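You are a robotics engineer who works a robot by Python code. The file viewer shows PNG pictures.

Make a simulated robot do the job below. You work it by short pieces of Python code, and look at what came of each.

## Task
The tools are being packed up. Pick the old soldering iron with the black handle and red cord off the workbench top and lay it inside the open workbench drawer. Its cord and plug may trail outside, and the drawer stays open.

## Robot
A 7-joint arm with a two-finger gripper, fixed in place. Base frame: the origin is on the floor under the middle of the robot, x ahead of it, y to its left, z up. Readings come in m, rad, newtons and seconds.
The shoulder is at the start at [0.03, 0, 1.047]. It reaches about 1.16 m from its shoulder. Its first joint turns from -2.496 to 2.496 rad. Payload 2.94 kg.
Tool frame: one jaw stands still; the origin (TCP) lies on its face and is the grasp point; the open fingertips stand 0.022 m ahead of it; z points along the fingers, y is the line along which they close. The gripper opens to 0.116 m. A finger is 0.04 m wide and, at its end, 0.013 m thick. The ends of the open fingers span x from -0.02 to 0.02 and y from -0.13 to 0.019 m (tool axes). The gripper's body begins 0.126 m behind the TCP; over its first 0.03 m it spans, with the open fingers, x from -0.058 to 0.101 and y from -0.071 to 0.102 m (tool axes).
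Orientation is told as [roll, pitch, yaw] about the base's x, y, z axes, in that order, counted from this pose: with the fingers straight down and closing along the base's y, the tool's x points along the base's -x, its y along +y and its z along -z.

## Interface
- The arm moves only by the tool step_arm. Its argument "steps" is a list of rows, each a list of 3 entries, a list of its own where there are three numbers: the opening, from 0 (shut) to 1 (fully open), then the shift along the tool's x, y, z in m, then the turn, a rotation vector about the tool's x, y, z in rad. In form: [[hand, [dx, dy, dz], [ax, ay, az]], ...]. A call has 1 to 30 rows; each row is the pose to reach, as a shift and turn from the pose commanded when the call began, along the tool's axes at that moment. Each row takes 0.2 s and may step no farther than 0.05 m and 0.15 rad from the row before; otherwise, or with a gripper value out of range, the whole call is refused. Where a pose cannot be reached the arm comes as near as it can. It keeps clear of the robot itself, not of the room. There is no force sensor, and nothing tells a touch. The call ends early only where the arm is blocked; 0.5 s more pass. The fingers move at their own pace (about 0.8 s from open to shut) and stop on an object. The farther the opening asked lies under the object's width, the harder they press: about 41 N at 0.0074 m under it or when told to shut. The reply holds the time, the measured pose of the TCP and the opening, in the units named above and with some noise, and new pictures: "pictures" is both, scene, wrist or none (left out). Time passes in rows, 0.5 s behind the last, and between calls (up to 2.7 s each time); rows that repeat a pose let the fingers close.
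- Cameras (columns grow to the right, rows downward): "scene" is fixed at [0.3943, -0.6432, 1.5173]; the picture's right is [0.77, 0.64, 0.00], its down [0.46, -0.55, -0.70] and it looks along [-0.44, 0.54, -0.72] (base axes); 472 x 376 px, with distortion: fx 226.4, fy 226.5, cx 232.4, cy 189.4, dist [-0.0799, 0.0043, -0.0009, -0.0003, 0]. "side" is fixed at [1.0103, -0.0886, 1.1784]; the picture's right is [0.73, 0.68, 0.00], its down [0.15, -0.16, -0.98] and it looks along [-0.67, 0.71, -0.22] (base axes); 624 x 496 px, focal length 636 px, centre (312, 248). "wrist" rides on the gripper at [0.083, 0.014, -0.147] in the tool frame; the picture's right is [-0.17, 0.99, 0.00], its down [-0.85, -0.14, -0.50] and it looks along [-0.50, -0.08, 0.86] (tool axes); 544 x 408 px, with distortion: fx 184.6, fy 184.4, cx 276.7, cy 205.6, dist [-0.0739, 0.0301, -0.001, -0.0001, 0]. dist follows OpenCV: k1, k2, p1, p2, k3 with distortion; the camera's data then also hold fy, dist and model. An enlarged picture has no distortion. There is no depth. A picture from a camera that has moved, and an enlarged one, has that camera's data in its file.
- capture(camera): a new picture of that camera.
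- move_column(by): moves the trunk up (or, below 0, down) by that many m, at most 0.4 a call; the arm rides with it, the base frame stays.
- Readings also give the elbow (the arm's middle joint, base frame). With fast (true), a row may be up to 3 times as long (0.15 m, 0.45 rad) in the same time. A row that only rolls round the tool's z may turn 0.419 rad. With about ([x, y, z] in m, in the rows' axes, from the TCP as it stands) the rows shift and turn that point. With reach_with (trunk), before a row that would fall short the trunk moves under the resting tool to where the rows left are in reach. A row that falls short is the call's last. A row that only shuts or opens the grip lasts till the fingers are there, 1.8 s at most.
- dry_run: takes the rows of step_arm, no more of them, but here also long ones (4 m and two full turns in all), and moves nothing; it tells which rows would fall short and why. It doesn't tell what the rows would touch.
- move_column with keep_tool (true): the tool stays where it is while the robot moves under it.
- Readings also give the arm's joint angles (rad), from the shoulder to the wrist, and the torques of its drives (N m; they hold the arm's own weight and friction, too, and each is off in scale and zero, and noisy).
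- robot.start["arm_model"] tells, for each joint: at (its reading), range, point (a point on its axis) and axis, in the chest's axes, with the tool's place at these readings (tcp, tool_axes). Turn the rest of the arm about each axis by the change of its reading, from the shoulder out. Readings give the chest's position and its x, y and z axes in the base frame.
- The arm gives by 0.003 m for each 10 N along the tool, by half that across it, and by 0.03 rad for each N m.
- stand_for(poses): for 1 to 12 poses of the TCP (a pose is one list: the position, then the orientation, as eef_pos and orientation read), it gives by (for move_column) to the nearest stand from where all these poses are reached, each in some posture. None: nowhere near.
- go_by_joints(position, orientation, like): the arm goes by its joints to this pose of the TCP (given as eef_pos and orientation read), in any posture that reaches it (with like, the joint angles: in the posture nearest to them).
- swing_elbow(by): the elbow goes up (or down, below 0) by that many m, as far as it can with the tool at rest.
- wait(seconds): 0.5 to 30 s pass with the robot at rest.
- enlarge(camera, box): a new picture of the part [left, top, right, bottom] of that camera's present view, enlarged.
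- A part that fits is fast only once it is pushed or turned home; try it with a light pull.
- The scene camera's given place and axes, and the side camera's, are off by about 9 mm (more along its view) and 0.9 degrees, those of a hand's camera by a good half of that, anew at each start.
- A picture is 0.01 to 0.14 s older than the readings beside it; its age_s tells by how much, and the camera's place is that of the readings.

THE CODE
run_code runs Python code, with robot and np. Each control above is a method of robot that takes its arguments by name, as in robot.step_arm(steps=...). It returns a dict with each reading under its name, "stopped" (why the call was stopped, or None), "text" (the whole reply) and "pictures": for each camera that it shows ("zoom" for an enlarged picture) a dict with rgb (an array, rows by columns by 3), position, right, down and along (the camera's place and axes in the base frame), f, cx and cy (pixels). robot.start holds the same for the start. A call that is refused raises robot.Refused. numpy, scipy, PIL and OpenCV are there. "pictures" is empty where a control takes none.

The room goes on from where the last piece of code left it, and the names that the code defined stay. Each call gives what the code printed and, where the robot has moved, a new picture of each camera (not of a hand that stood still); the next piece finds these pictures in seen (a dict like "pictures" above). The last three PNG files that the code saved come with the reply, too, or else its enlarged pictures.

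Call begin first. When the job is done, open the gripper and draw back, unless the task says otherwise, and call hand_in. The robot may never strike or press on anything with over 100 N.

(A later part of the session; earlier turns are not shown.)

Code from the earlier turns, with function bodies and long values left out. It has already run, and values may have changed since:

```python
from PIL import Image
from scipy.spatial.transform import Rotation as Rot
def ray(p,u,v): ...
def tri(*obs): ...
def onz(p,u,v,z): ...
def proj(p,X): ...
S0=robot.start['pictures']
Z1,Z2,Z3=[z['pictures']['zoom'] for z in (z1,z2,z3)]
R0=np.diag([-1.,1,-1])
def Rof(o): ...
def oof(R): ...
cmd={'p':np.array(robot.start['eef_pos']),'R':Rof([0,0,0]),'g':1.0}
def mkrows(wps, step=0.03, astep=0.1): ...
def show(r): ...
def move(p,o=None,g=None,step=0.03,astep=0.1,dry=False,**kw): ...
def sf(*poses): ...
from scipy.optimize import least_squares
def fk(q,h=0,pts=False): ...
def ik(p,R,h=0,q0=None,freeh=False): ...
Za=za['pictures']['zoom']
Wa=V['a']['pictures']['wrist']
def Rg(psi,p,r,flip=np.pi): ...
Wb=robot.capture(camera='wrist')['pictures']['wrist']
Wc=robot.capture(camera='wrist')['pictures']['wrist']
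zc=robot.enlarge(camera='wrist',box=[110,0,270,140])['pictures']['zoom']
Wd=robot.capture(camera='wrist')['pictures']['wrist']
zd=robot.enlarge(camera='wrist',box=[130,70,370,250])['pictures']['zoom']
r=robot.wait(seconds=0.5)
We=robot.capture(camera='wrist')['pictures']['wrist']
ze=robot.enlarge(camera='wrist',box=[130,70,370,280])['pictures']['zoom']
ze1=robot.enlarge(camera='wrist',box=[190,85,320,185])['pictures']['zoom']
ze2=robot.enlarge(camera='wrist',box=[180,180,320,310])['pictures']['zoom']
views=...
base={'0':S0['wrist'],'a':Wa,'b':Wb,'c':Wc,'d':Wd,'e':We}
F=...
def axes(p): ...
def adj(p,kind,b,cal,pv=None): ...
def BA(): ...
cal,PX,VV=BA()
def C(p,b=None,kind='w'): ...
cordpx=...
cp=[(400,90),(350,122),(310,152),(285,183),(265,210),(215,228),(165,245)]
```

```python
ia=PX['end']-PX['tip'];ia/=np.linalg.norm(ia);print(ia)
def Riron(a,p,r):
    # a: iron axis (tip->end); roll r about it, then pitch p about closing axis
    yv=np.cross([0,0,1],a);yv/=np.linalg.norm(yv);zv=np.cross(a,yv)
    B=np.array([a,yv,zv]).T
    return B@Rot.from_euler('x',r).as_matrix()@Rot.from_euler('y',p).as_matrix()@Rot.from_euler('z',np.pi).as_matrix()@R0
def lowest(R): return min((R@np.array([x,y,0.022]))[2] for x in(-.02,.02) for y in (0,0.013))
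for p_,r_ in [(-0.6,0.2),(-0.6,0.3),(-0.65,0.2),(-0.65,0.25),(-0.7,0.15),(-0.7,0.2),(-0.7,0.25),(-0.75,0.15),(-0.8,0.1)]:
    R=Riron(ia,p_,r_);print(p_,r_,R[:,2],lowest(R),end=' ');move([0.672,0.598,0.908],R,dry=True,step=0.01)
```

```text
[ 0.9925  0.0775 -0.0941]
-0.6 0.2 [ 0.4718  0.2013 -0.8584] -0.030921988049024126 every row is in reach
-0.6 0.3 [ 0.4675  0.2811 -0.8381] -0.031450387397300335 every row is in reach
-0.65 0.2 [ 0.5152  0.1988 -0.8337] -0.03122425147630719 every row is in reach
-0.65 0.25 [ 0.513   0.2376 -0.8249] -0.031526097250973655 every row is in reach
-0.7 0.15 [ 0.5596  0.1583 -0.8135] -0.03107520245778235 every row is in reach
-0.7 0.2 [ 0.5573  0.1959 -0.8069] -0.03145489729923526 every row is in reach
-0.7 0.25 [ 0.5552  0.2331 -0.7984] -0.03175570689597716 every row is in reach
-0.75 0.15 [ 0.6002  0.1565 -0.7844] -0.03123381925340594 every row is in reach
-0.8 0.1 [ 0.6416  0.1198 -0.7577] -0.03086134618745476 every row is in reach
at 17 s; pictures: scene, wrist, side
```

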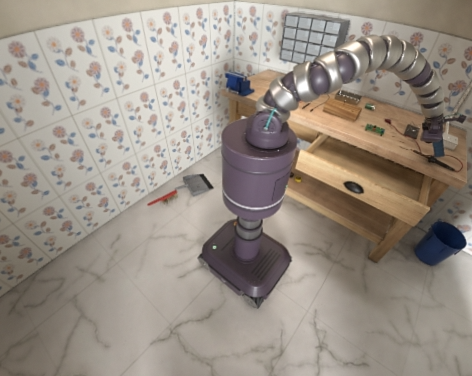

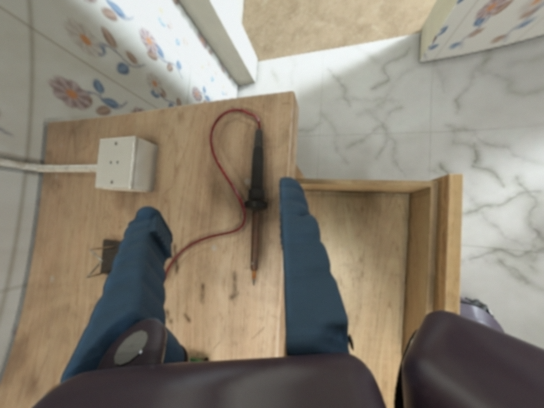

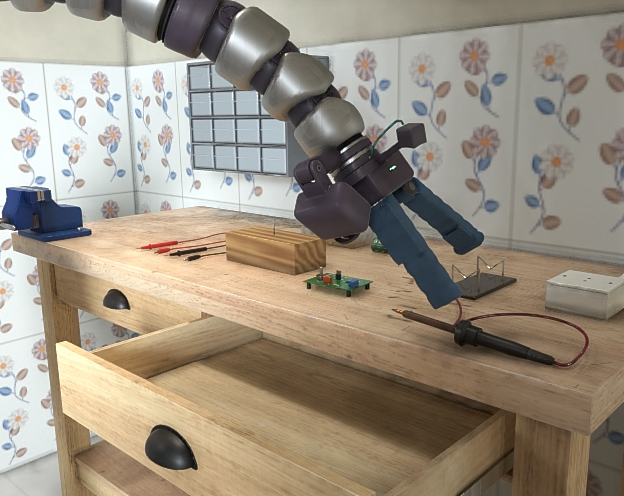

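```python
for p_,r_ in [(-0.4,0.1),(-0.4,0.2),(-0.5,0.1),(-0.5,0.2),(-0.6,0.0),(-0.6,0.1),(-0.7,0.0),(-0.7,0.1)]:
    R=Riron(ia,p_,r_)
    for z in (0.908,0.96):
        print(p_,r_,z,end=' ');rr=robot.dry_run(steps=mkrows([([0.672,0.598,z],R,0.35)],0.01));print(rr['text'][:170])
```

```text
-0.4 0.1 0.908 would fall short: row 7, 8, 9, 10 (row 7: the arm can't take that pose from this posture; short by 0.005 m and 0.017 rad; no clear posture reaches the last pose from here
-0.4 0.1 0.96 would fall short: row 5, 6, 7 (row 5: the arm can't take that pose from this posture; short by 0.006 m and 0.017 rad; no clear posture reaches the last pose from here; it
-0.4 0.2 0.908 would fall short: row 8, 9, 10 (row 8: the arm can't take that pose from this posture; short by 0.006 m and 0.017 rad; no clear posture reaches the last pose from here; i
-0.4 0.2 0.96 would fall short: row 6, 7 (row 6: the arm can't take that pose from this posture; short by 0.01 m and 0.052 rad; no clear posture reaches the last pose from here; it doe
-0.5 0.1 0.908 would fall short: row 8, 9, 10 (row 8: the arm can't take that pose from this posture; short by 0.005 m and 0.017 rad; no clear posture reaches the last pose from here; i
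-0.5 0.1 0.96 would fall short: row 6, 7 (row 6: the arm can't take that pose from this posture; short by 0.009 m and 0.035 rad; no clear posture reaches the last pose from here; it do
-0.5 0.2 0.908 would fall short: row 9, 10 (row 9: the arm can't take that pose from this posture; short by 0.003 m and 0.0 rad; no clear posture reaches the last pose from here; it doe
-0.5 0.2 0.96 would fall short: row 7 (row 7: the arm can't take that pose from this posture; short by 0.011 m and 0.035 rad; no clear posture reaches the last pose from here; it does 
-0.6 0.0 0.908 would fall short: row 8, 9, 10 (row 8: the arm can't take that pose from this posture; short by 0.005 m and 0.017 rad; no clear posture reaches the last pose from here; i
-0.6 0.0 0.96 would fall short: row 6, 7 (row 6: the arm can't take that pose from this posture; short by 0.008 m and 0.035 rad; no clear posture reaches the last pose from here; it do
-0.6 0.1 0.908 would fall short: row 10 (row 10: the arm can't take that pose from this posture; short by 0.011 m and 0.017 rad; no clear posture reaches the last pose from here; it doe
-0.6 0.1 0.96 would fall short: row 7 (row 7: the arm can't take that pose from this posture; short by 0.01 m and 0.017 rad; no clear posture reaches the last pose from here; it does w
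-0.7 0.0 0.908 would fall short: row 10 (row 10: the arm can't take that pose from this posture; short by 0.012 m and 0.035 rad; no clear posture reaches the last pose from here; it doe
-0.7 0.0 0.96 would fall short: row 7 (row 7: the arm can't take that pose from this posture; short by 0.009 m and 0.035 rad; no clear posture reaches the last pose from here; it does 
-0.7 0.1 0.908 every row is in reach
-0.7 0.1 0.96 every row is in reach
at 17 s; pictures: scene, wrist, side
```

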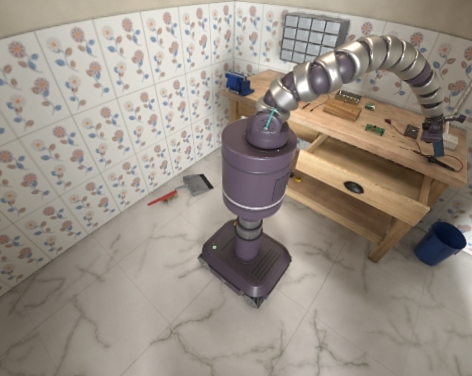

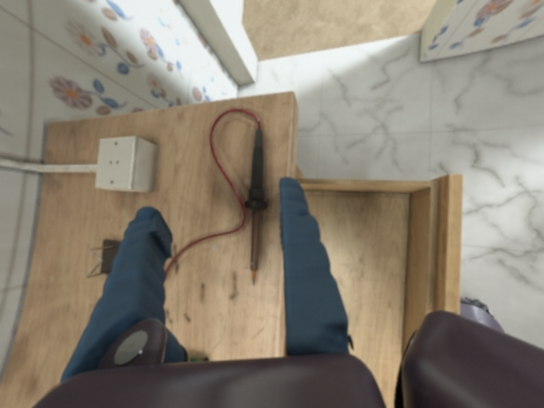

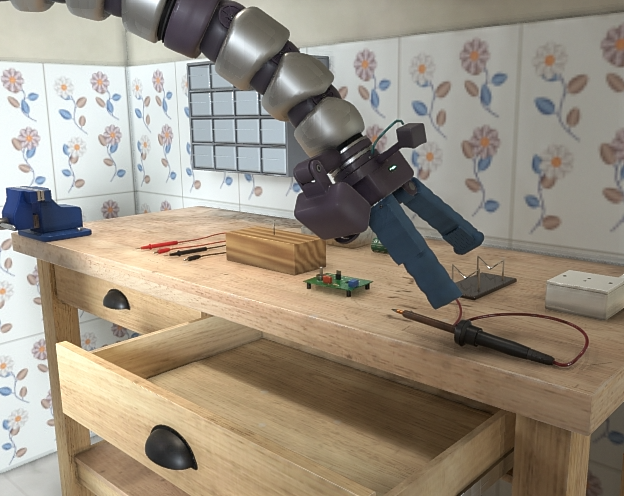

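```python
RG=Riron(ia,-0.7,0.17)
r=move([0.672,0.588,0.947],RG,g=0.33,step=0.008)
def settle(n=2):
    robot.wait(seconds=0.5)
    rs=[robot.wait(seconds=0.5) for _ in range(n)]
    p=np.mean([x['eef_pos'] for x in rs],0);R=Rot.from_matrix([Rof(x['orientation']) for x in rs]).mean().as_matrix()
    print('meas',p,'cmd',cmd['p'],'rot err',Rot.from_matrix(R@cmd['R'].T).as_rotvec(),'open',rs[-1]['opening'],'tq',rs[-1]['joint torques']);return p,R
pm,Rm=settle()
zs=robot.enlarge(camera='side',box=[420,260,580,390])['pictures']['zoom']
Wf=robot.capture(camera='wrist')['pictures']['wrist']
zw=robot.enlarge(camera='wrist',box=[200,120,350,240])['pictures']['zoom']
```

```text
t 19.2 pos [0.6724, 0.5877, 0.9512] ori [-0.201, 0.594, 3.087] open 0.0379 stopped None
  q [-0.49, 0.513, -0.257, 0.01, -0.424, 0.365, -2.035] tq [0.65, -23.98, -0.58, -8.22, -1.17, -0.33, 0.0] elbow [0.367, 0.3518, 1.2344] trunk [-0.225, 0.265]
meas [0.6722 0.5872 0.9496] cmd [0.672 0.588 0.947] rot err [-0.0047  0.0008 -0.0017] open 0.0379 tq [-0.02, -23.69, -0.45, -6.16, -1.15, -0.51, -0.01]
at 21 s; pictures: scene, wrist, side, 108_zoom.png, 110_zoom.png
```

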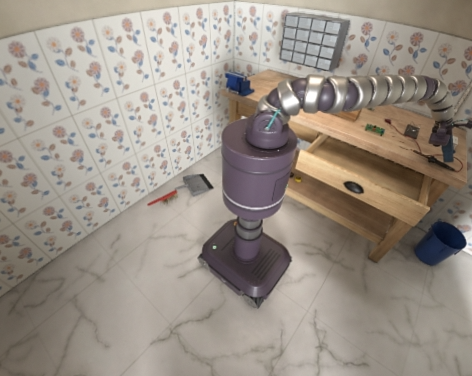

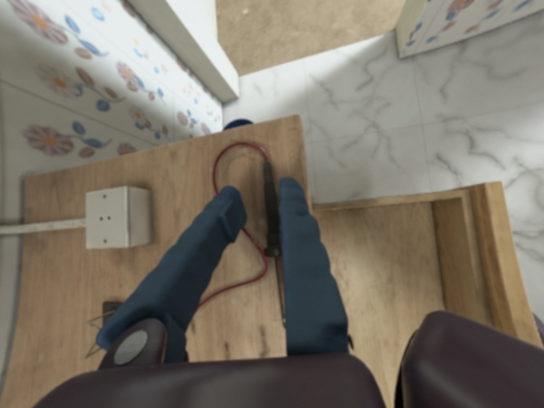

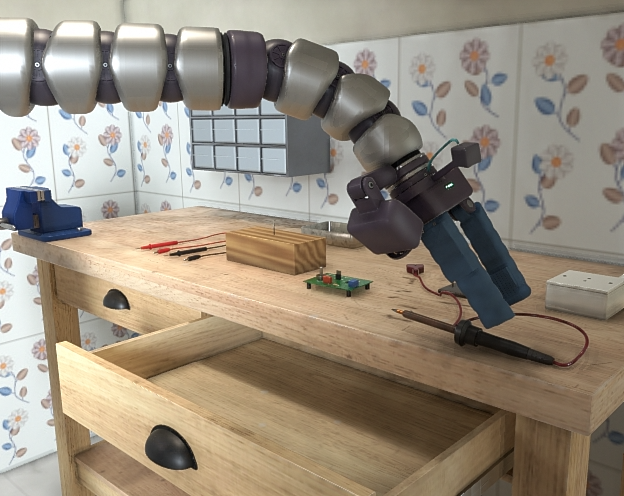

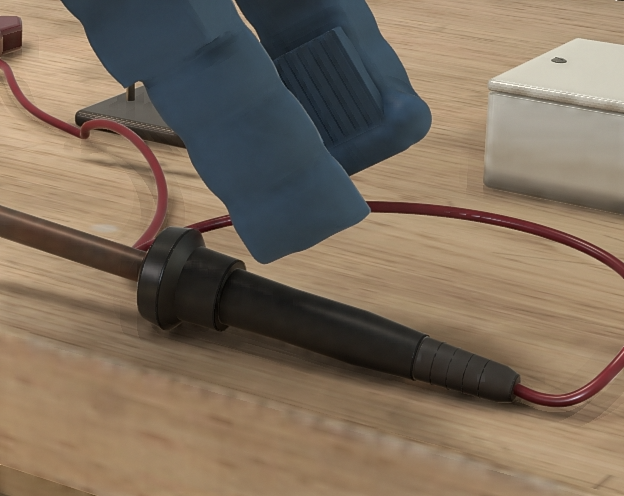

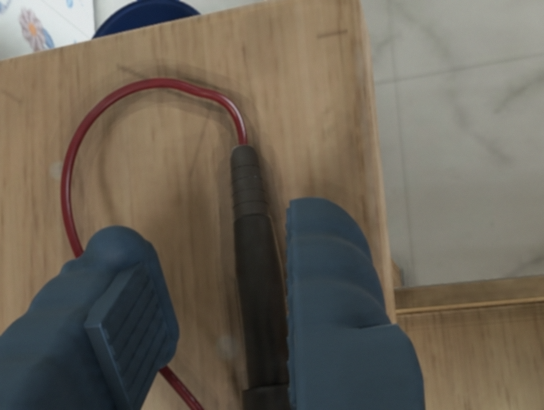

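```python
ZS=adj(zs,'side',None,cal);ZW=C(zw,Wf)
def T(X): return Rm.T@(X-pm)
for n,a,b in [('pad +x rear',(335,28),(98,322)),('pad +x front',(383,113),(150,272)),('mov tip +x',(425,122),(118,232)),('fix tip +x',(368,208),(310,200)),('end',(518,388),(243,147))]:
    X,e=tri((ZS,*a),(ZW,*b));print(n,X,T(X),e)
from PIL import ImageDraw
def overlay(p,polys,name,sc=2):
    im=Image.fromarray(p['rgb']);im=im.resize((im.width*sc,im.height*sc),Image.LANCZOS);d=ImageDraw.Draw(im)
    for pts,col in polys:
        uv=[tuple((proj(p,X)+0.5)*sc) for X in pts];d.line(uv,fill=col,width=1)
    im.save(name)
def W(pts,p=None,R=None): return [(pm if p is None else p)+(Rm if R is None else R)@np.array(x) for x in pts]
polys=[(W([(-.02,0,-.03),(-.02,0,.022),(.02,0,.022),(.02,0,-.03)]),'yellow'),(W([(-.02,0.013,-.03),(-.02,0.013,.022),(.02,0.013,.022),(.02,0.013,-.03)]),'cyan'),([PX['tip'],PX['end']],'lime'),(W([(0,0,0),(0,-0.038,0)]),'red')]
overlay(ZS,polys,'o1.png');overlay(ZW,polys,'o2.png')
```

```text
pad +x rear [0.6682 0.6239 0.9887] [ 0.017  -0.0428 -0.0279] [0.0007 0.0007]
pad +x front [0.6836 0.6244 0.9626] [ 0.0151 -0.0381  0.002 ] [0.0013 0.0013]
mov tip +x [0.6949 0.6337 0.9601] [ 0.0227 -0.0462  0.012 ] [0.0001 0.0001]
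fix tip +x [0.7007 0.5815 0.9454] [0.0215 0.0079 0.0183] [0.0008 0.0008]
end [0.7372 0.6174 0.8865] [ 0.0172 -0.0155  0.0926] [0.0005 0.0005]
at 21 s; pictures: o1.png, o2.png
```

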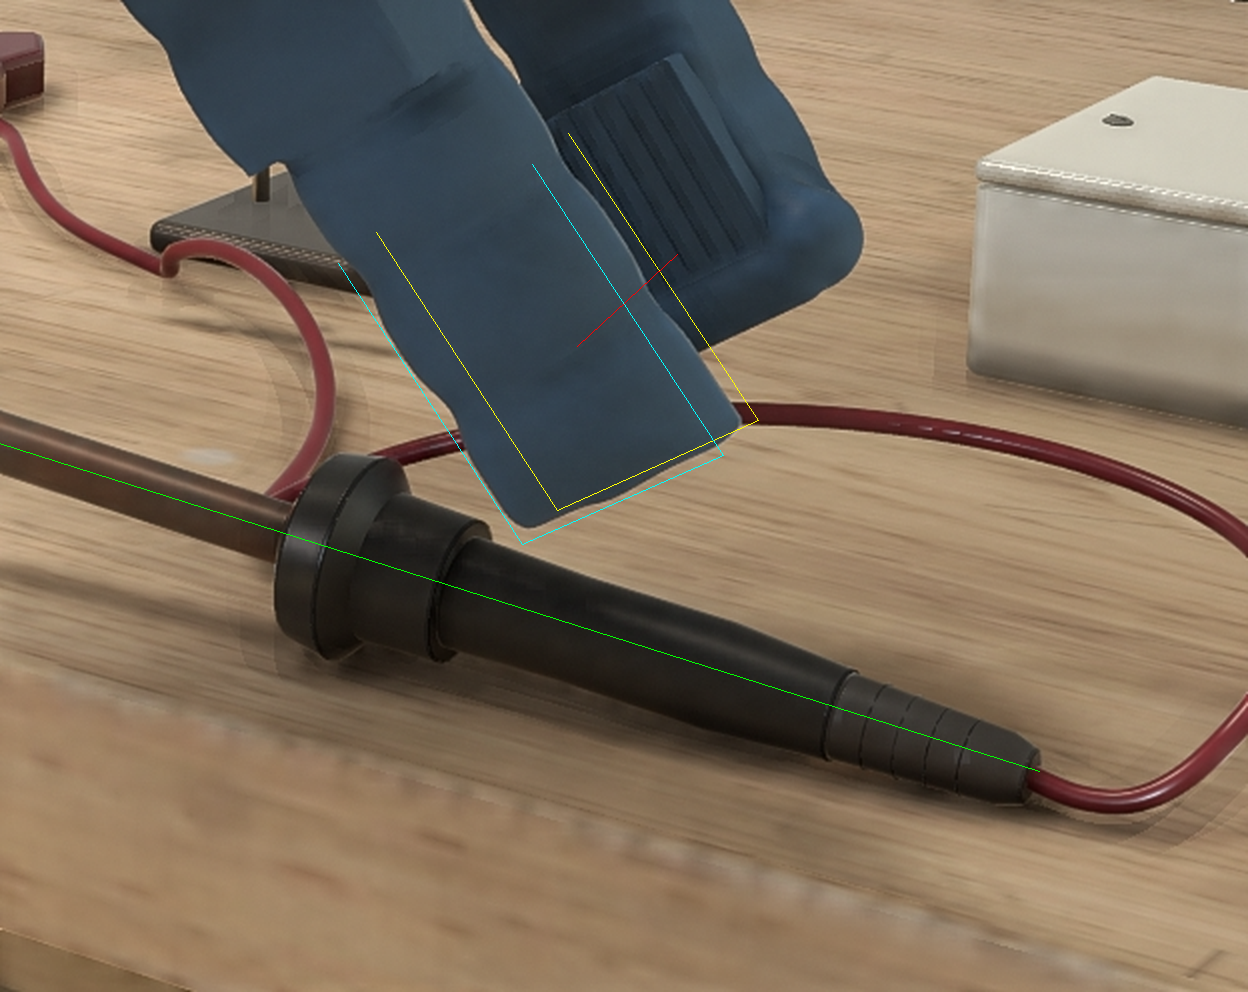

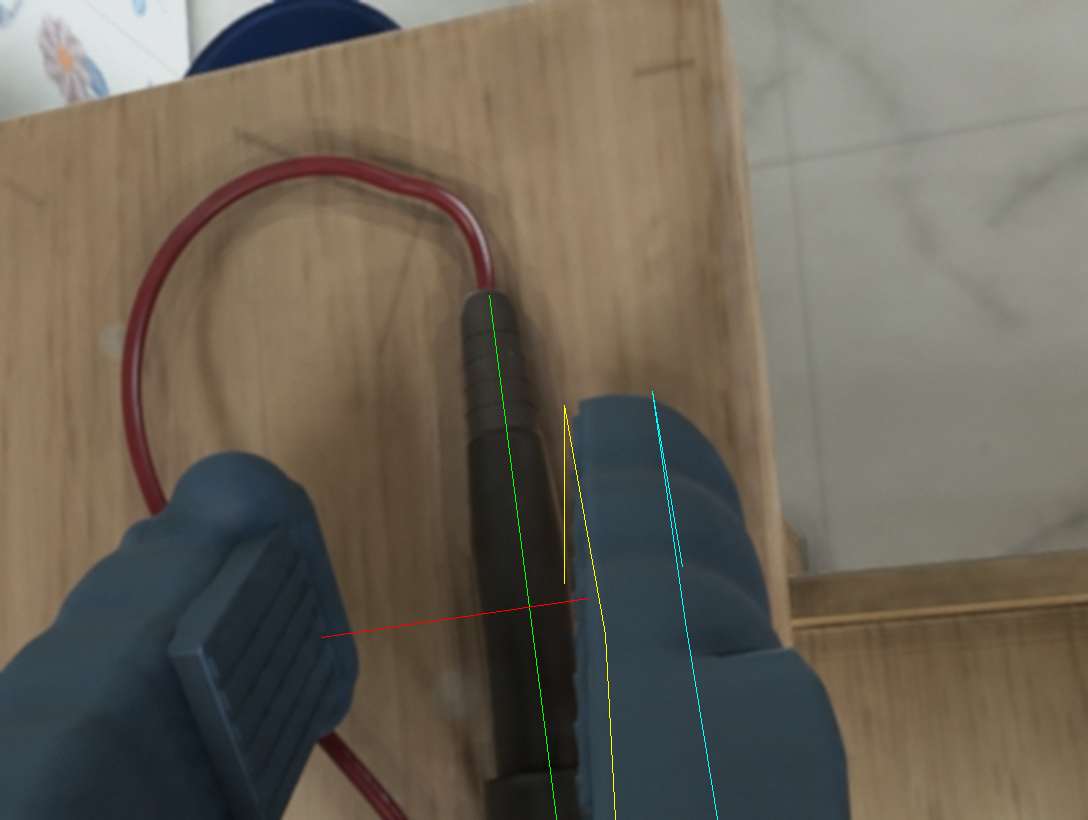

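```python
for p_,r_ in [(-0.1,0.1),(-0.3,0.1),(-0.4,0.2),(-0.5,0.1),(-0.3,0.35),(-0.1,0.5),(-0.4,0.35)]:
    R=Riron(ia,p_,r_)
    rr=robot.dry_run(steps=mkrows([([0.662,0.598,0.906],R,0.35)],0.01));print(p_,r_,rr['text'])
```

```text
-0.1 0.1 would fall short: row 2, 3, 4, 5, 6, 7 (row 2: the arm can't take that pose from this posture; short by 0.004 m and 0.052 rad; no clear posture reaches the last pose from here; it does with the tool turned by [0.401, -0.349, -0.035] rad about the base axes; with reach_with the robot looks for a place from which the rows are in reach)
-0.3 0.1 would fall short: row 2, 3, 4, 5 (row 2: the arm can't take that pose from this posture; short by 0.005 m and 0.052 rad; no clear posture reaches the last pose from here; it does with the tool turned by [0.192, -0.175, 0.017] rad about the base axes; with reach_with the robot looks for a place from which the rows are in reach)
-0.4 0.2 would fall short: row 3, 4, 5 (row 3: the arm can't take that pose from this posture; short by 0.005 m and 0.035 rad; no clear posture reaches the last pose from here; it does with the tool turned by [0.244, 0.0, 0.07] rad about the base axes; with reach_with the robot looks for a place from which the rows are in reach)
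-0.5 0.1 would fall short: row 3, 4, 5 (row 3: the arm can't take that pose from this posture; short by 0.005 m and 0.017 rad; no clear posture reaches the last pose from here; it does with the tool turned by [0.244, 0.0, 0.105] rad about the base axes; with reach_with the robot looks for a place from which the rows are in reach)
-0.3 0.35 would fall short: row 4, 5 (row 4: the arm can't take that pose from this posture; short by 0.009 m and 0.087 rad; no clear posture reaches the last pose from here; it does with the tool turned by [0.262, 0.0, 0.052] rad about the base axes; with reach_with the robot looks for a place from which the rows are in reach)
-0.1 0.5 would fall short: row 4, 5, 6, 7 (row 4: the arm can't take that pose from this posture; short by 0.005 m and 0.07 rad; no clear posture reaches the last pose from here; it does with the tool turned by [0.192, -0.157, -0.087] rad about the base axes; with reach_with the robot looks for a place from which the rows are in reach)
-0.4 0.35 every row is in reach
at 21 s; pictures: scene, wrist, side
```

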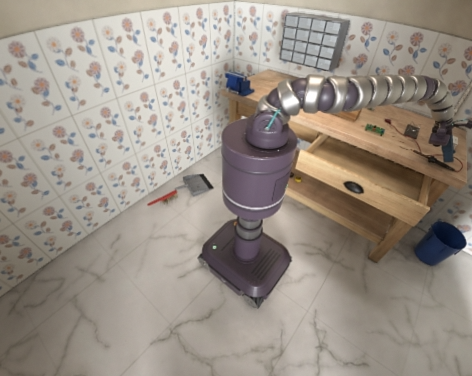

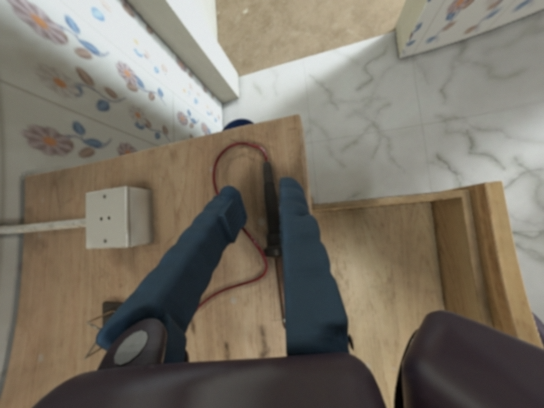

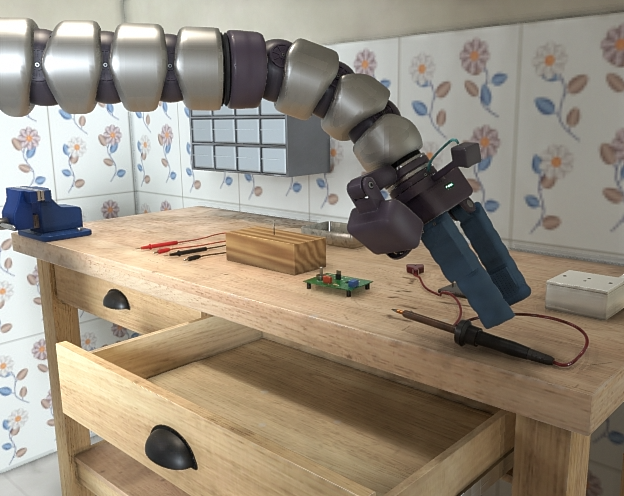

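```python
r=move([0.65,0.575,1.0],step=0.02)
r=move([0.5,0.45,1.1],[0,0,np.radians(133.4)],g=0.165,step=0.02,astep=0.08)
pm,Rm=settle(1)
uv=proj(VV['side'],pm);print(uv)
zs=robot.enlarge(camera='side',box=[int(uv[0]-65),int(uv[1]-70),int(uv[0]+65),int(uv[1]+35)])['pictures']['zoom']
ZS=adj(zs,'side',None,cal)
polys=[(W([(x,0,-.03),(x,0,.022)]),'yellow') for x in (-.02,.02)]+[(W([(0,0.02,z),(0,-0.04,z)]),'red') for z in (-0.02,-0.01,0,0.01,0.022)]+[(W([(0,-0.019,-.03),(0,-0.019,.022)]),'cyan')]
overlay(ZS,polys,'o1.png')
```

```text
t 21.8 pos [0.6502, 0.5718, 1.0023] ori [-0.202, 0.595, 3.088] open 0.0379 stopped None
  q [-0.435, 0.431, -0.302, 0.084, -0.307, 0.339, -1.99] tq [-0.38, -26.4, 1.54, -1.6, -1.15, -1.32, -0.03] elbow [0.3461, 0.3394, 1.3043] trunk [-0.225, 0.265]
t 24.8 pos [0.4989, 0.4484, 1.1025] ori [-0.004, 0.0, 2.326] open 0.0189 stopped None
  q [-0.567, 0.319, -0.124, 0.119, 0.145, 0.562, -1.536] tq [0.16, -24.15, 1.98, -1.71, -0.12, -0.95, 0.0] elbow [0.3361, 0.2849, 1.4396] trunk [-0.225, 0.265]
meas [0.4985 0.4484 1.1025] cmd [0.5  0.45 1.1 ] rot err [-0.0007  0.0007 -0.0003] open 0.0189 tq [0.35, -21.27, 1.97, -5.11, -0.18, -0.02, 0.0]
[305.8688 177.8454]
at 26 s; pictures: scene, wrist, side, o1.png
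```

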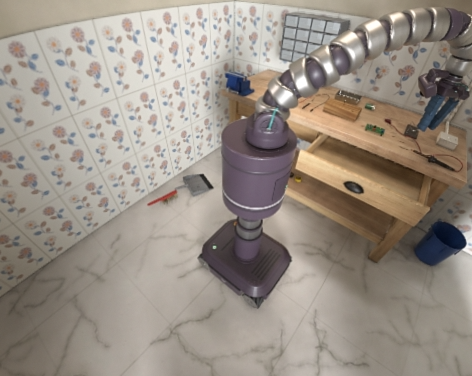

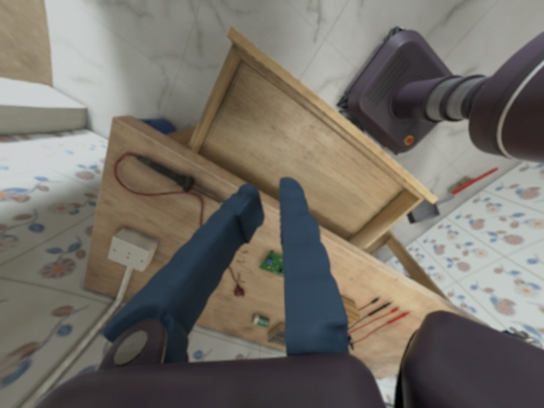

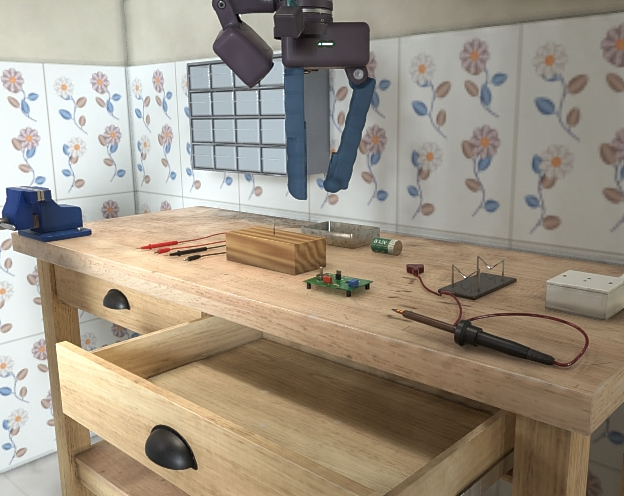

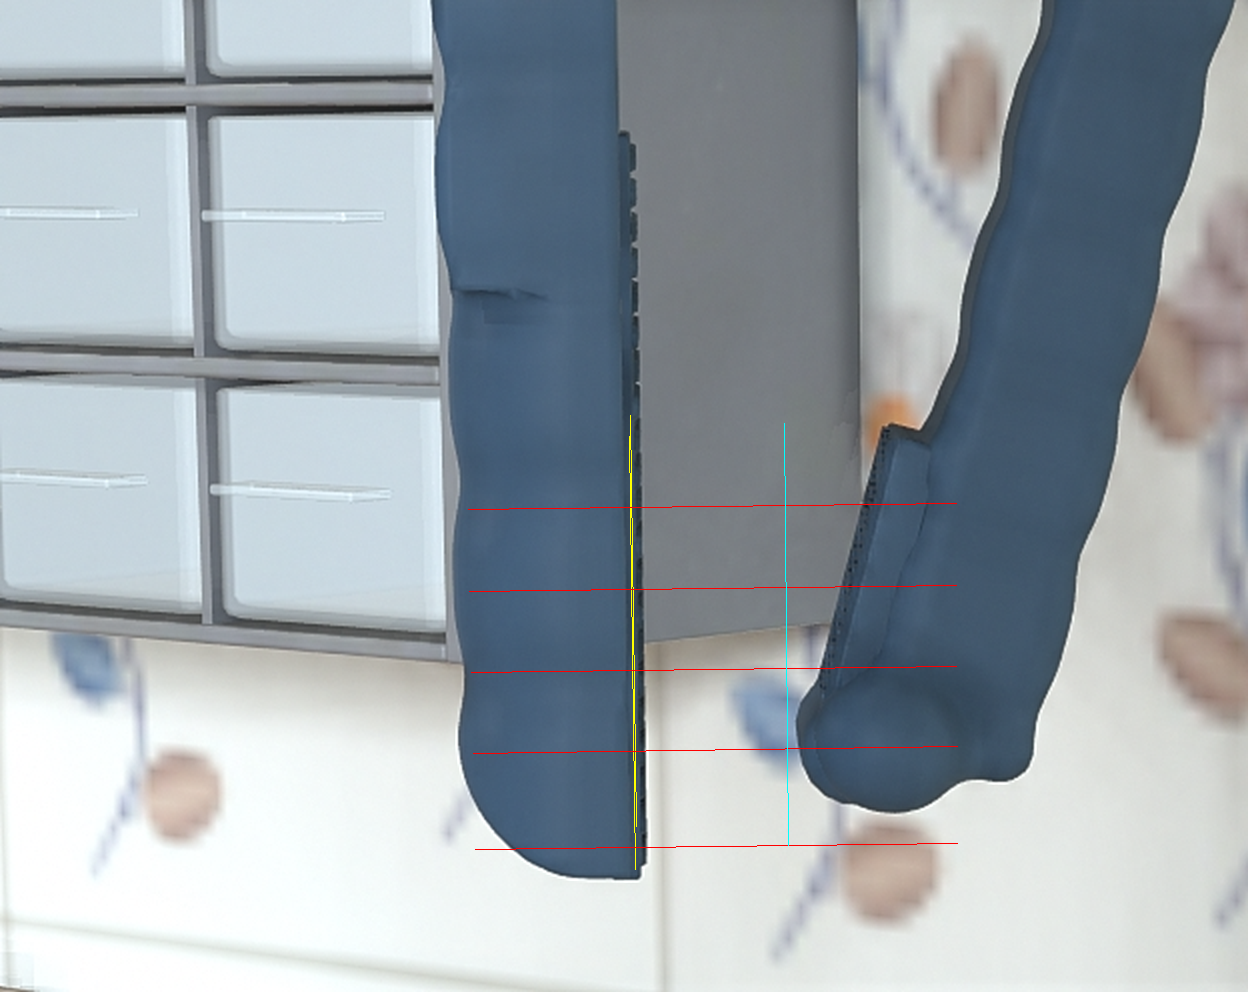

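```python
def onplane(p,u,v,n,X0):
    o,d=ray(p,u,v);return o+d*((X0-o)@n)/(d@n)
for n,uv in [('motor bottom',(254,87)),('motor left',(212,48)),('motor lowleft',(240,78)),('jaw outer',(376,82)),('jaw mid',(362,140)),('jaw tip',(347,188)),('box br',(369,64)),('box bl',(283,66)),('link',(211,8))]:
    print(n,T(onplane(VV['side'],*uv,Rm[:,0],pm)))
r=move([0.5,0.45,1.1],[0,0,np.radians(43.4)],astep=0.12)
pm2,Rm2=settle(1)
sd=robot.capture(camera='side')['pictures']['side'];Image.fromarray(sd['rgb']).save('sd.png')
r=move([0.5,0.45,1.1],[0,0,0],g=0.26,astep=0.12)
def Riron2(a,p,r): return Riron(a,p,r)@np.diag([-1.,-1,1])
for p_,r_ in [(-0.65,0.2),(-0.7,0.15),(-0.7,0.2),(-0.75,0.1),(-0.75,0.15),(-0.8,0.1),(-0.8,0.15),(-0.85,0.1)]:
    R=Riron2(ia,p_,r_)
    rr=robot.dry_run(steps=mkrows([([0.6,0.58,1.0],R,0.3),([0.664,0.617,0.945],R,0.3),([0.664,0.622,0.908],R,0.3)],0.02));print(p_,r_,rr['text'][:150])
```

```text
motor bottom [-0.      0.0573 -0.1036]
motor left [-0.      0.1029 -0.1465]
motor lowleft [ 0.      0.0728 -0.1137]
jaw outer [-0.     -0.081  -0.1074]
jaw mid [-0.     -0.0654 -0.0428]
jaw tip [-0.     -0.048   0.0125]
box br [-0.     -0.0729 -0.1272]
box bl [ 0.      0.0239 -0.1262]
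link [-0.      0.1021 -0.1888]
t 28.9 pos [0.4984, 0.4486, 1.1022] ori [0.001, 0.004, 0.76] open 0.0189 stopped None
  q [-0.679, 0.323, -0.054, 0.119, 0.063, 0.565, 0.017] tq [-0.05, -22.28, 0.0, -4.95, -0.2, 0.01, -0.02] elbow [0.335, 0.2893, 1.4367] trunk [-0.225, 0.265]
meas [0.4984 0.4486 1.1022] cmd [0.5  0.45 1.1 ] rot err [-0.0042  0.0029  0.0035] open 0.0189 tq [0.36, -22.11, 0.79, -5.87, -0.08, 0.1, 0.0]
t 32.0 pos [0.5005, 0.4511, 1.1011] ori [0.002, 0.001, -0.005] open 0.0286 stopped None
  q [-0.726, 0.321, -0.023, 0.122, 0.028, 0.562, 0.771] tq [-0.28, -23.25, -0.22, -4.59, -0.12, 0.19, 0.0] elbow [0.3356, 0.2875, 1.44] trunk [-0.225, 0.265]
-0.65 0.2 every row is in reach
-0.7 0.15 every row is in reach
-0.7 0.2 every row is in reach
-0.75 0.1 would fall short: row 17 (row 17: the arm can't take that pose from this posture; short by 0.018 m and 0.0 rad; no clear posture reaches the last pose
-0.75 0.15 every row is in reach
-0.8 0.1 every row is in reach
-0.8 0.15 every row is in reach
-0.85 0.1 every row is in reach
at 32 s; pictures: scene, wrist, side, sd.png
```

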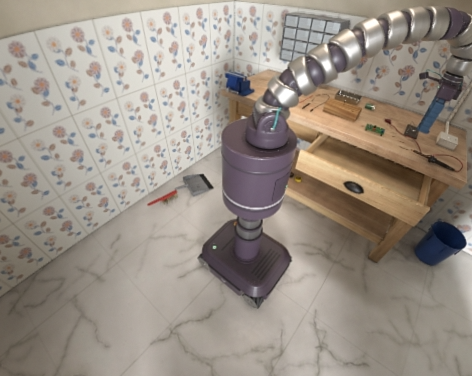

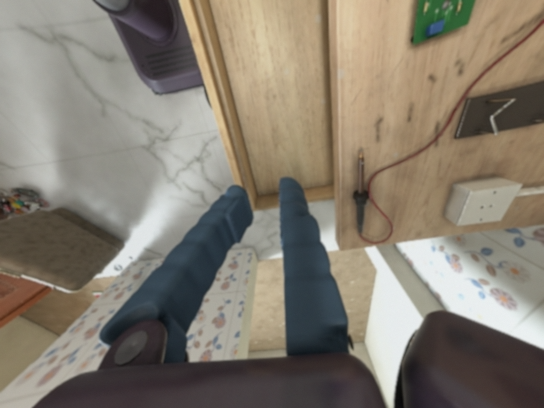

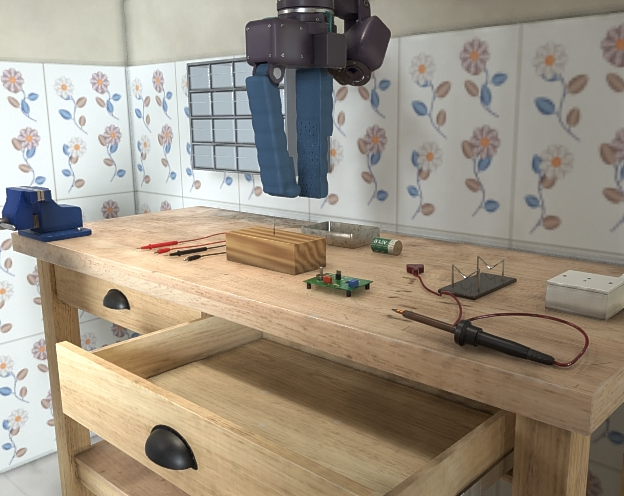

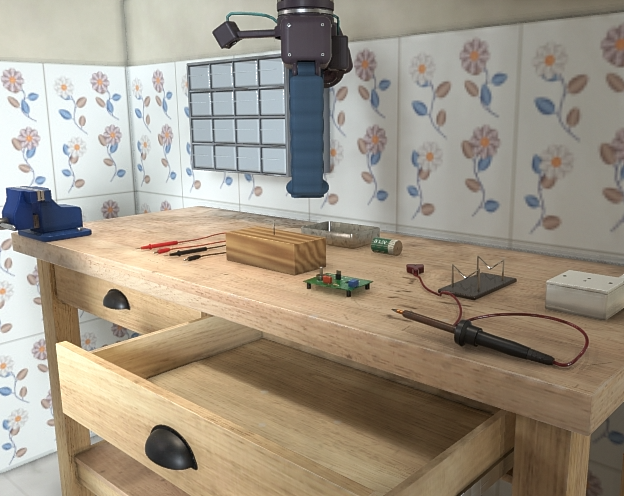

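```python
RG=Riron2(ia,-0.72,0.16);print(RG)
print('step end',onplane(VV['Z1'],255,292,np.cross([0,0,1],ia),PX['end']))
rr=robot.dry_run(steps=mkrows([([0.6,0.58,1.0],RG,0.3),([0.671,0.617,0.945],RG,0.3),([0.671,0.623,0.907],RG,0.3)],0.02));print(rr['text'][:250])
if 'every row' in rr['text']:
    r=move([0.6,0.58,1.0],RG,g=0.28,step=0.02,astep=0.07)
    r=move([0.671,0.617,0.945],step=0.012)
    pm,Rm=settle()
    def look(sb=[420,260,580,390],wb=[200,130,350,245]):
        zs=robot.enlarge(camera='side',box=sb)['pictures']['zoom']
        Wf=robot.capture(camera='wrist')['pictures']['wrist']
        zw=robot.enlarge(camera='wrist',box=wb)['pictures']['zoom']
        return adj(zs,'side',None,cal),C(zw,Wf)
    ZS,ZW=look()
    polys=[(W([(-.02,0,-.03),(-.02,0,.022),(.02,0,.022),(.02,0,-.03)]),'yellow'),([PX['tip'],PX['end']],'lime'),(W([(0,0,0),(0,-0.03,0)]),'red')]
    overlay(ZS,polys,'o1.png');overlay(ZW,polys,'o2.png')
    print(T(PX['tip']),T(PX['end']))
```

```text
[[-0.8154 -0.0619  0.5755]
 [ 0.0417  0.9854  0.1651]
 [-0.5773  0.1586 -0.801 ]]
step end [0.6418 0.6095 0.8964]
would fall short: row 17 (row 17: the arm can't take that pose from this posture; short by 0.014 m and 0.0 rad; no clear posture reaches the last pose from here; it does with the tool turned by [0.14, 0.175, 0.14] rad about the base axes; with reach_
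at 32 s; pictures: scene, wrist, side
```

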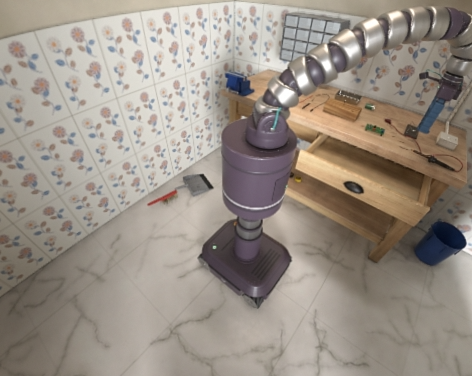

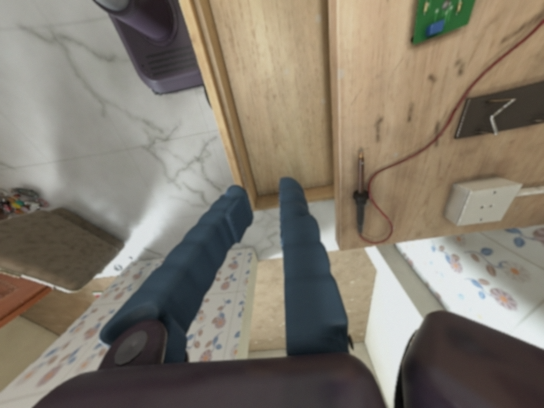

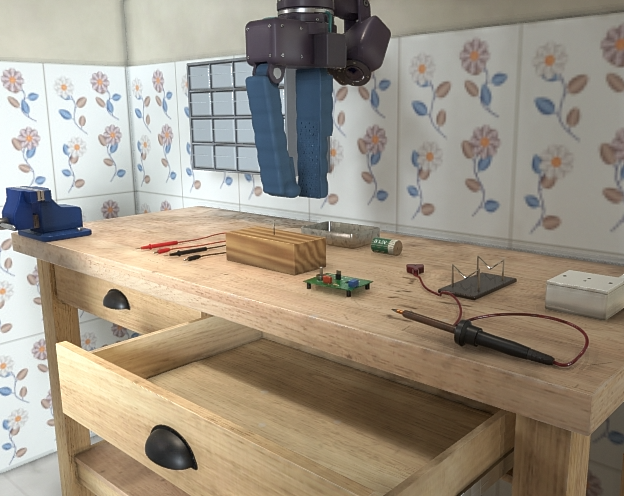

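```python
RG=Riron2(ia,-0.77,0.16);print(RG)
rr=robot.dry_run(steps=mkrows([([0.6,0.58,1.0],RG,0.3),([0.668,0.617,0.945],RG,0.3),([0.668,0.623,0.907],RG,0.3),([0.670,0.626,0.904],RG,0.3)],0.02));print(rr['text'][:250])
def look(sb=[420,260,580,390],wb=[200,130,350,245]):
    zs=robot.enlarge(camera='side',box=sb)['pictures']['zoom']
    Wf=robot.capture(camera='wrist')['pictures']['wrist']
    zw=robot.enlarge(camera='wrist',box=wb)['pictures']['zoom']
    return adj(zs,'side',None,cal),C(zw,Wf)
if 'every row' in rr['text']:
    r=move([0.6,0.58,1.0],RG,g=0.28,step=0.02,astep=0.07)
    r=move([0.668,0.617,0.945],step=0.012)
    pm,Rm=settle()
    ZS,ZW=look()
    polys=[(W([(-.02,0,-.03),(-.02,0,.022),(.02,0,.022),(.02,0,-.03)]),'yellow'),([PX['tip'],PX['end']],'lime'),(W([(0,0,0),(0,-0.03,0)]),'red')]
    overlay(ZS,polys,'o1.png');overlay(ZW,polys,'o2.png')
    print(T(PX['tip']),T(PX['end']))
```

```text
[[-0.7857 -0.0619  0.6156]
 [ 0.0499  0.9854  0.1628]
 [-0.6166  0.1586 -0.7711]]
every row is in reach
t 34.7 pos [0.6002, 0.5795, 1.0024] ori [0.2, -0.664, -0.062] open 0.0315 stopped None
  q [-0.621, 0.37, -0.258, 0.195, -0.429, 0.26, 1.382] tq [0.41, -23.46, 2.39, -6.81, -1.29, -0.25, 0.1] elbow [0.2941, 0.3611, 1.3396] trunk [-0.225, 0.265]
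t 36.8 pos [0.6677, 0.6148, 0.9458] ori [0.197, -0.663, -0.061] open 0.0315 stopped None
  q [-0.642, 0.541, -0.19, -0.016, -0.534, 0.368, 1.136] tq [0.17, -23.23, 0.37, -11.65, -1.34, 0.18, -0.11] elbow [0.3485, 0.3822, 1.2116] trunk [-0.225, 0.265]
meas [0.668  0.6152 0.9461] cmd [0.668 0.617 0.945] rot err [-0.003   0.0007  0.0001] open 0.0315 tq [-0.42, -24.6, -0.53, -5.96, -1.39, -0.55, -0.04]
[ 0.1434 -0.0118 -0.0681] [-0.0181 -0.0117  0.0882]
at 38 s; pictures: scene, wrist, side, o1.png, o2.png
```

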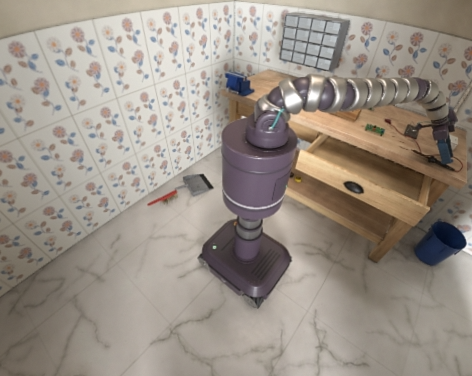

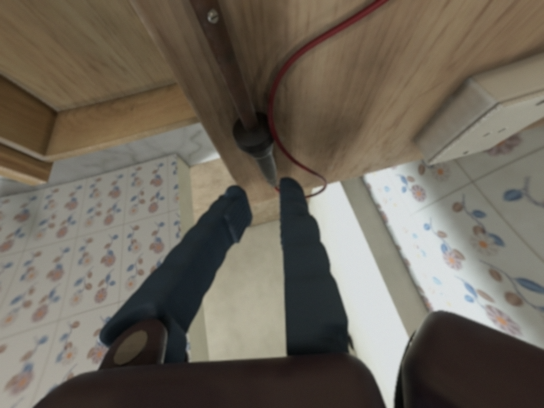

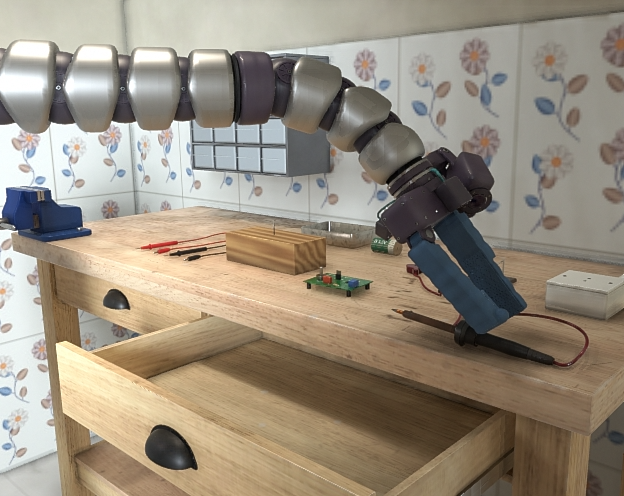

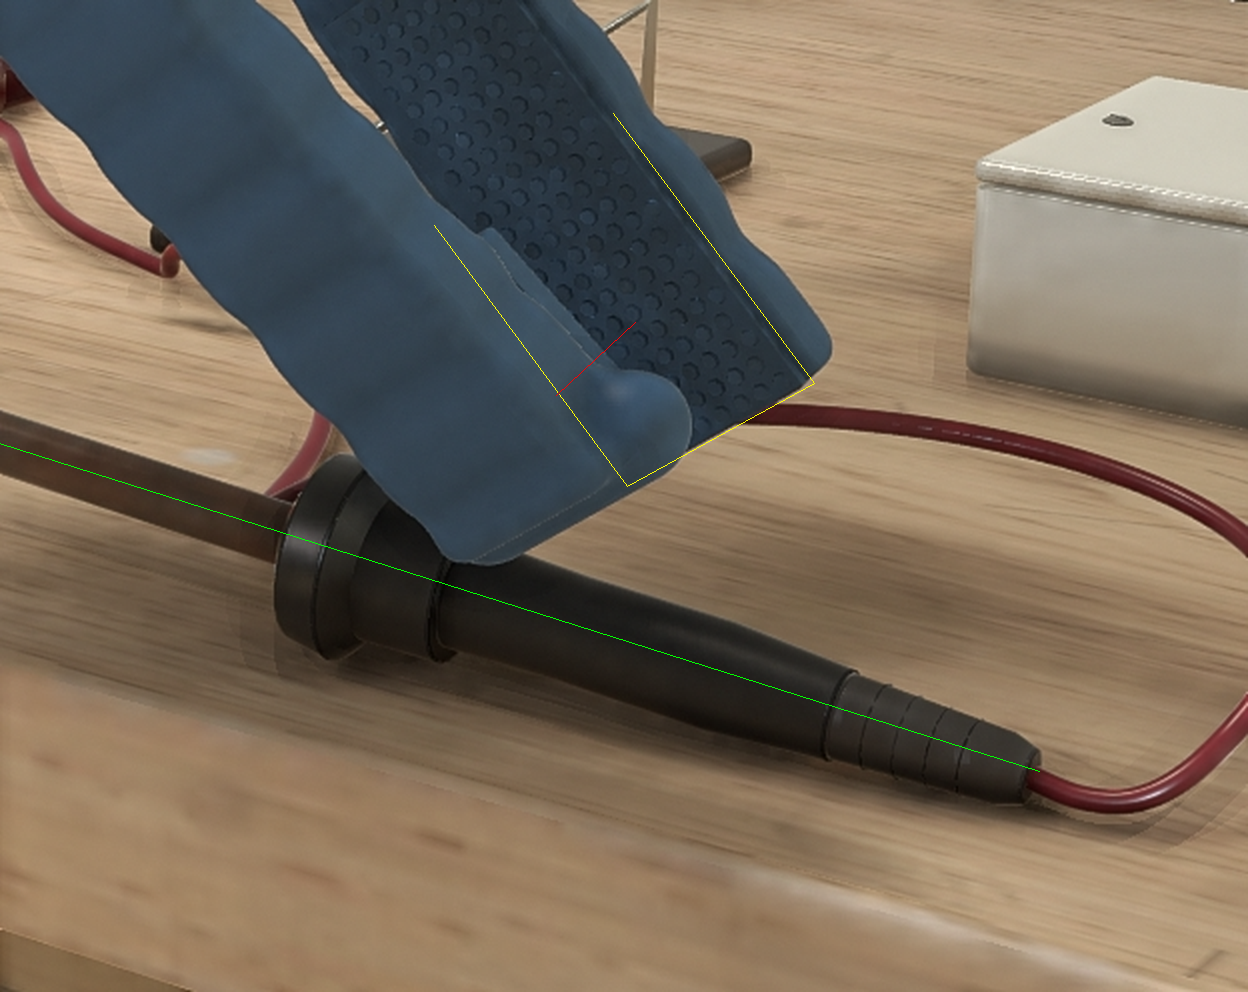

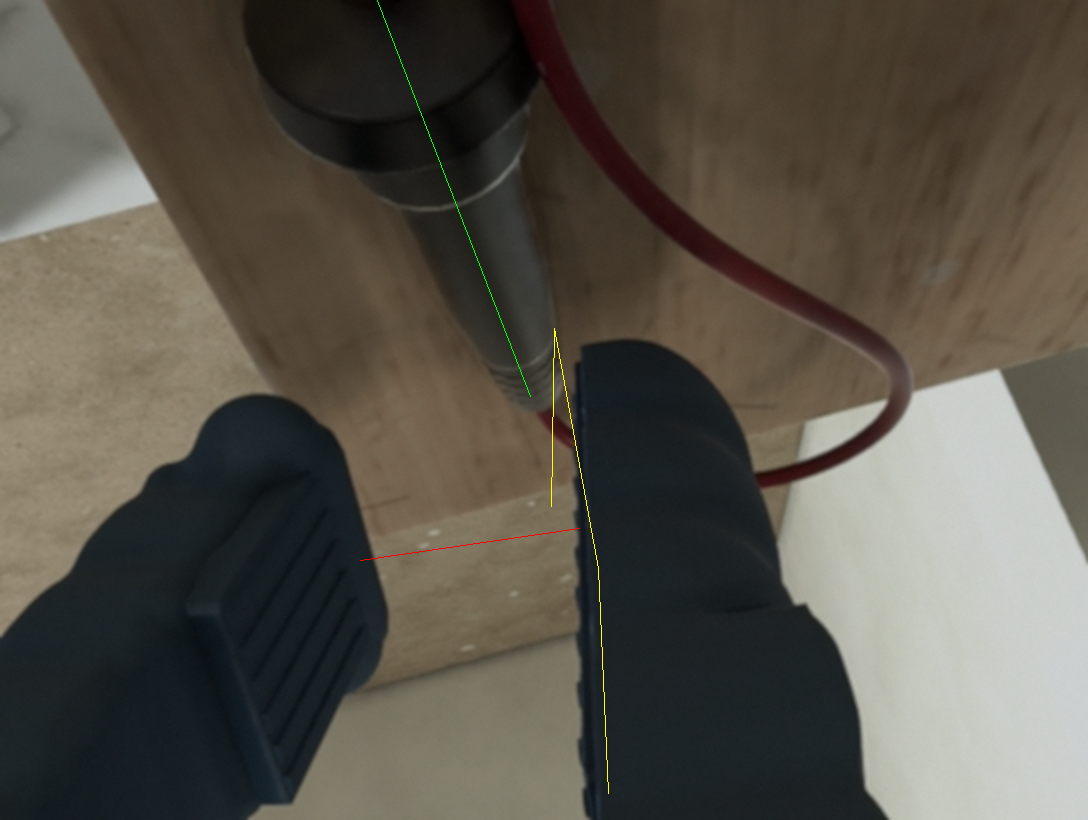

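```python
r=move([0.668,0.6210,0.922],g=0.25,step=0.006)
r=move([0.668,0.6228,0.911],step=0.003)
pm,Rm=settle()
ZS,ZW=look()
polys=[(W([(-.02,0,-.03),(-.02,0,.022),(.02,0,.022),(.02,0,-.03)]),'yellow'),([PX['tip'],PX['end']],'lime'),(W([(0,0,0),(0,-0.03,0)]),'red')]
overlay(ZS,polys,'o1.png');overlay(ZW,polys,'o2.png')
print(T(PX['tip']),T(PX['end']))
```

```text
t 39.5 pos [0.6684, 0.6201, 0.9233] ori [0.202, -0.664, -0.062] open 0.0297 stopped None
  q [-0.654, 0.56, -0.185, -0.028, -0.56, 0.365, 1.143] tq [0.38, -24.79, -1.28, -6.6, -1.23, -0.44, -0.12] elbow [0.3492, 0.3824, 1.19] trunk [-0.225, 0.265]
t 40.6 pos [0.6686, 0.6235, 0.9127] ori [0.201, -0.662, -0.062] open 0.0297 stopped None
  q [-0.756, 0.543, -0.115, -0.007, -0.524, 0.349, 1.126] tq [-0.58, -29.96, -0.43, 2.11, -1.22, -1.84, 0.1] elbow [0.3406, 0.3931, 1.1852] trunk [-0.225, 0.265]
meas [0.6688 0.624  0.9124] cmd [0.668  0.6228 0.911 ] rot err [-0.0007 -0.0005  0.0009] open 0.0297 tq [-0.5, -25.51, -0.14, -6.5, -1.32, -0.52, -0.01]
[ 0.1228 -0.015  -0.0962] [-0.0386 -0.0152  0.0603]
at 42 s; pictures: scene, wrist, side, o1.png, o2.png
```

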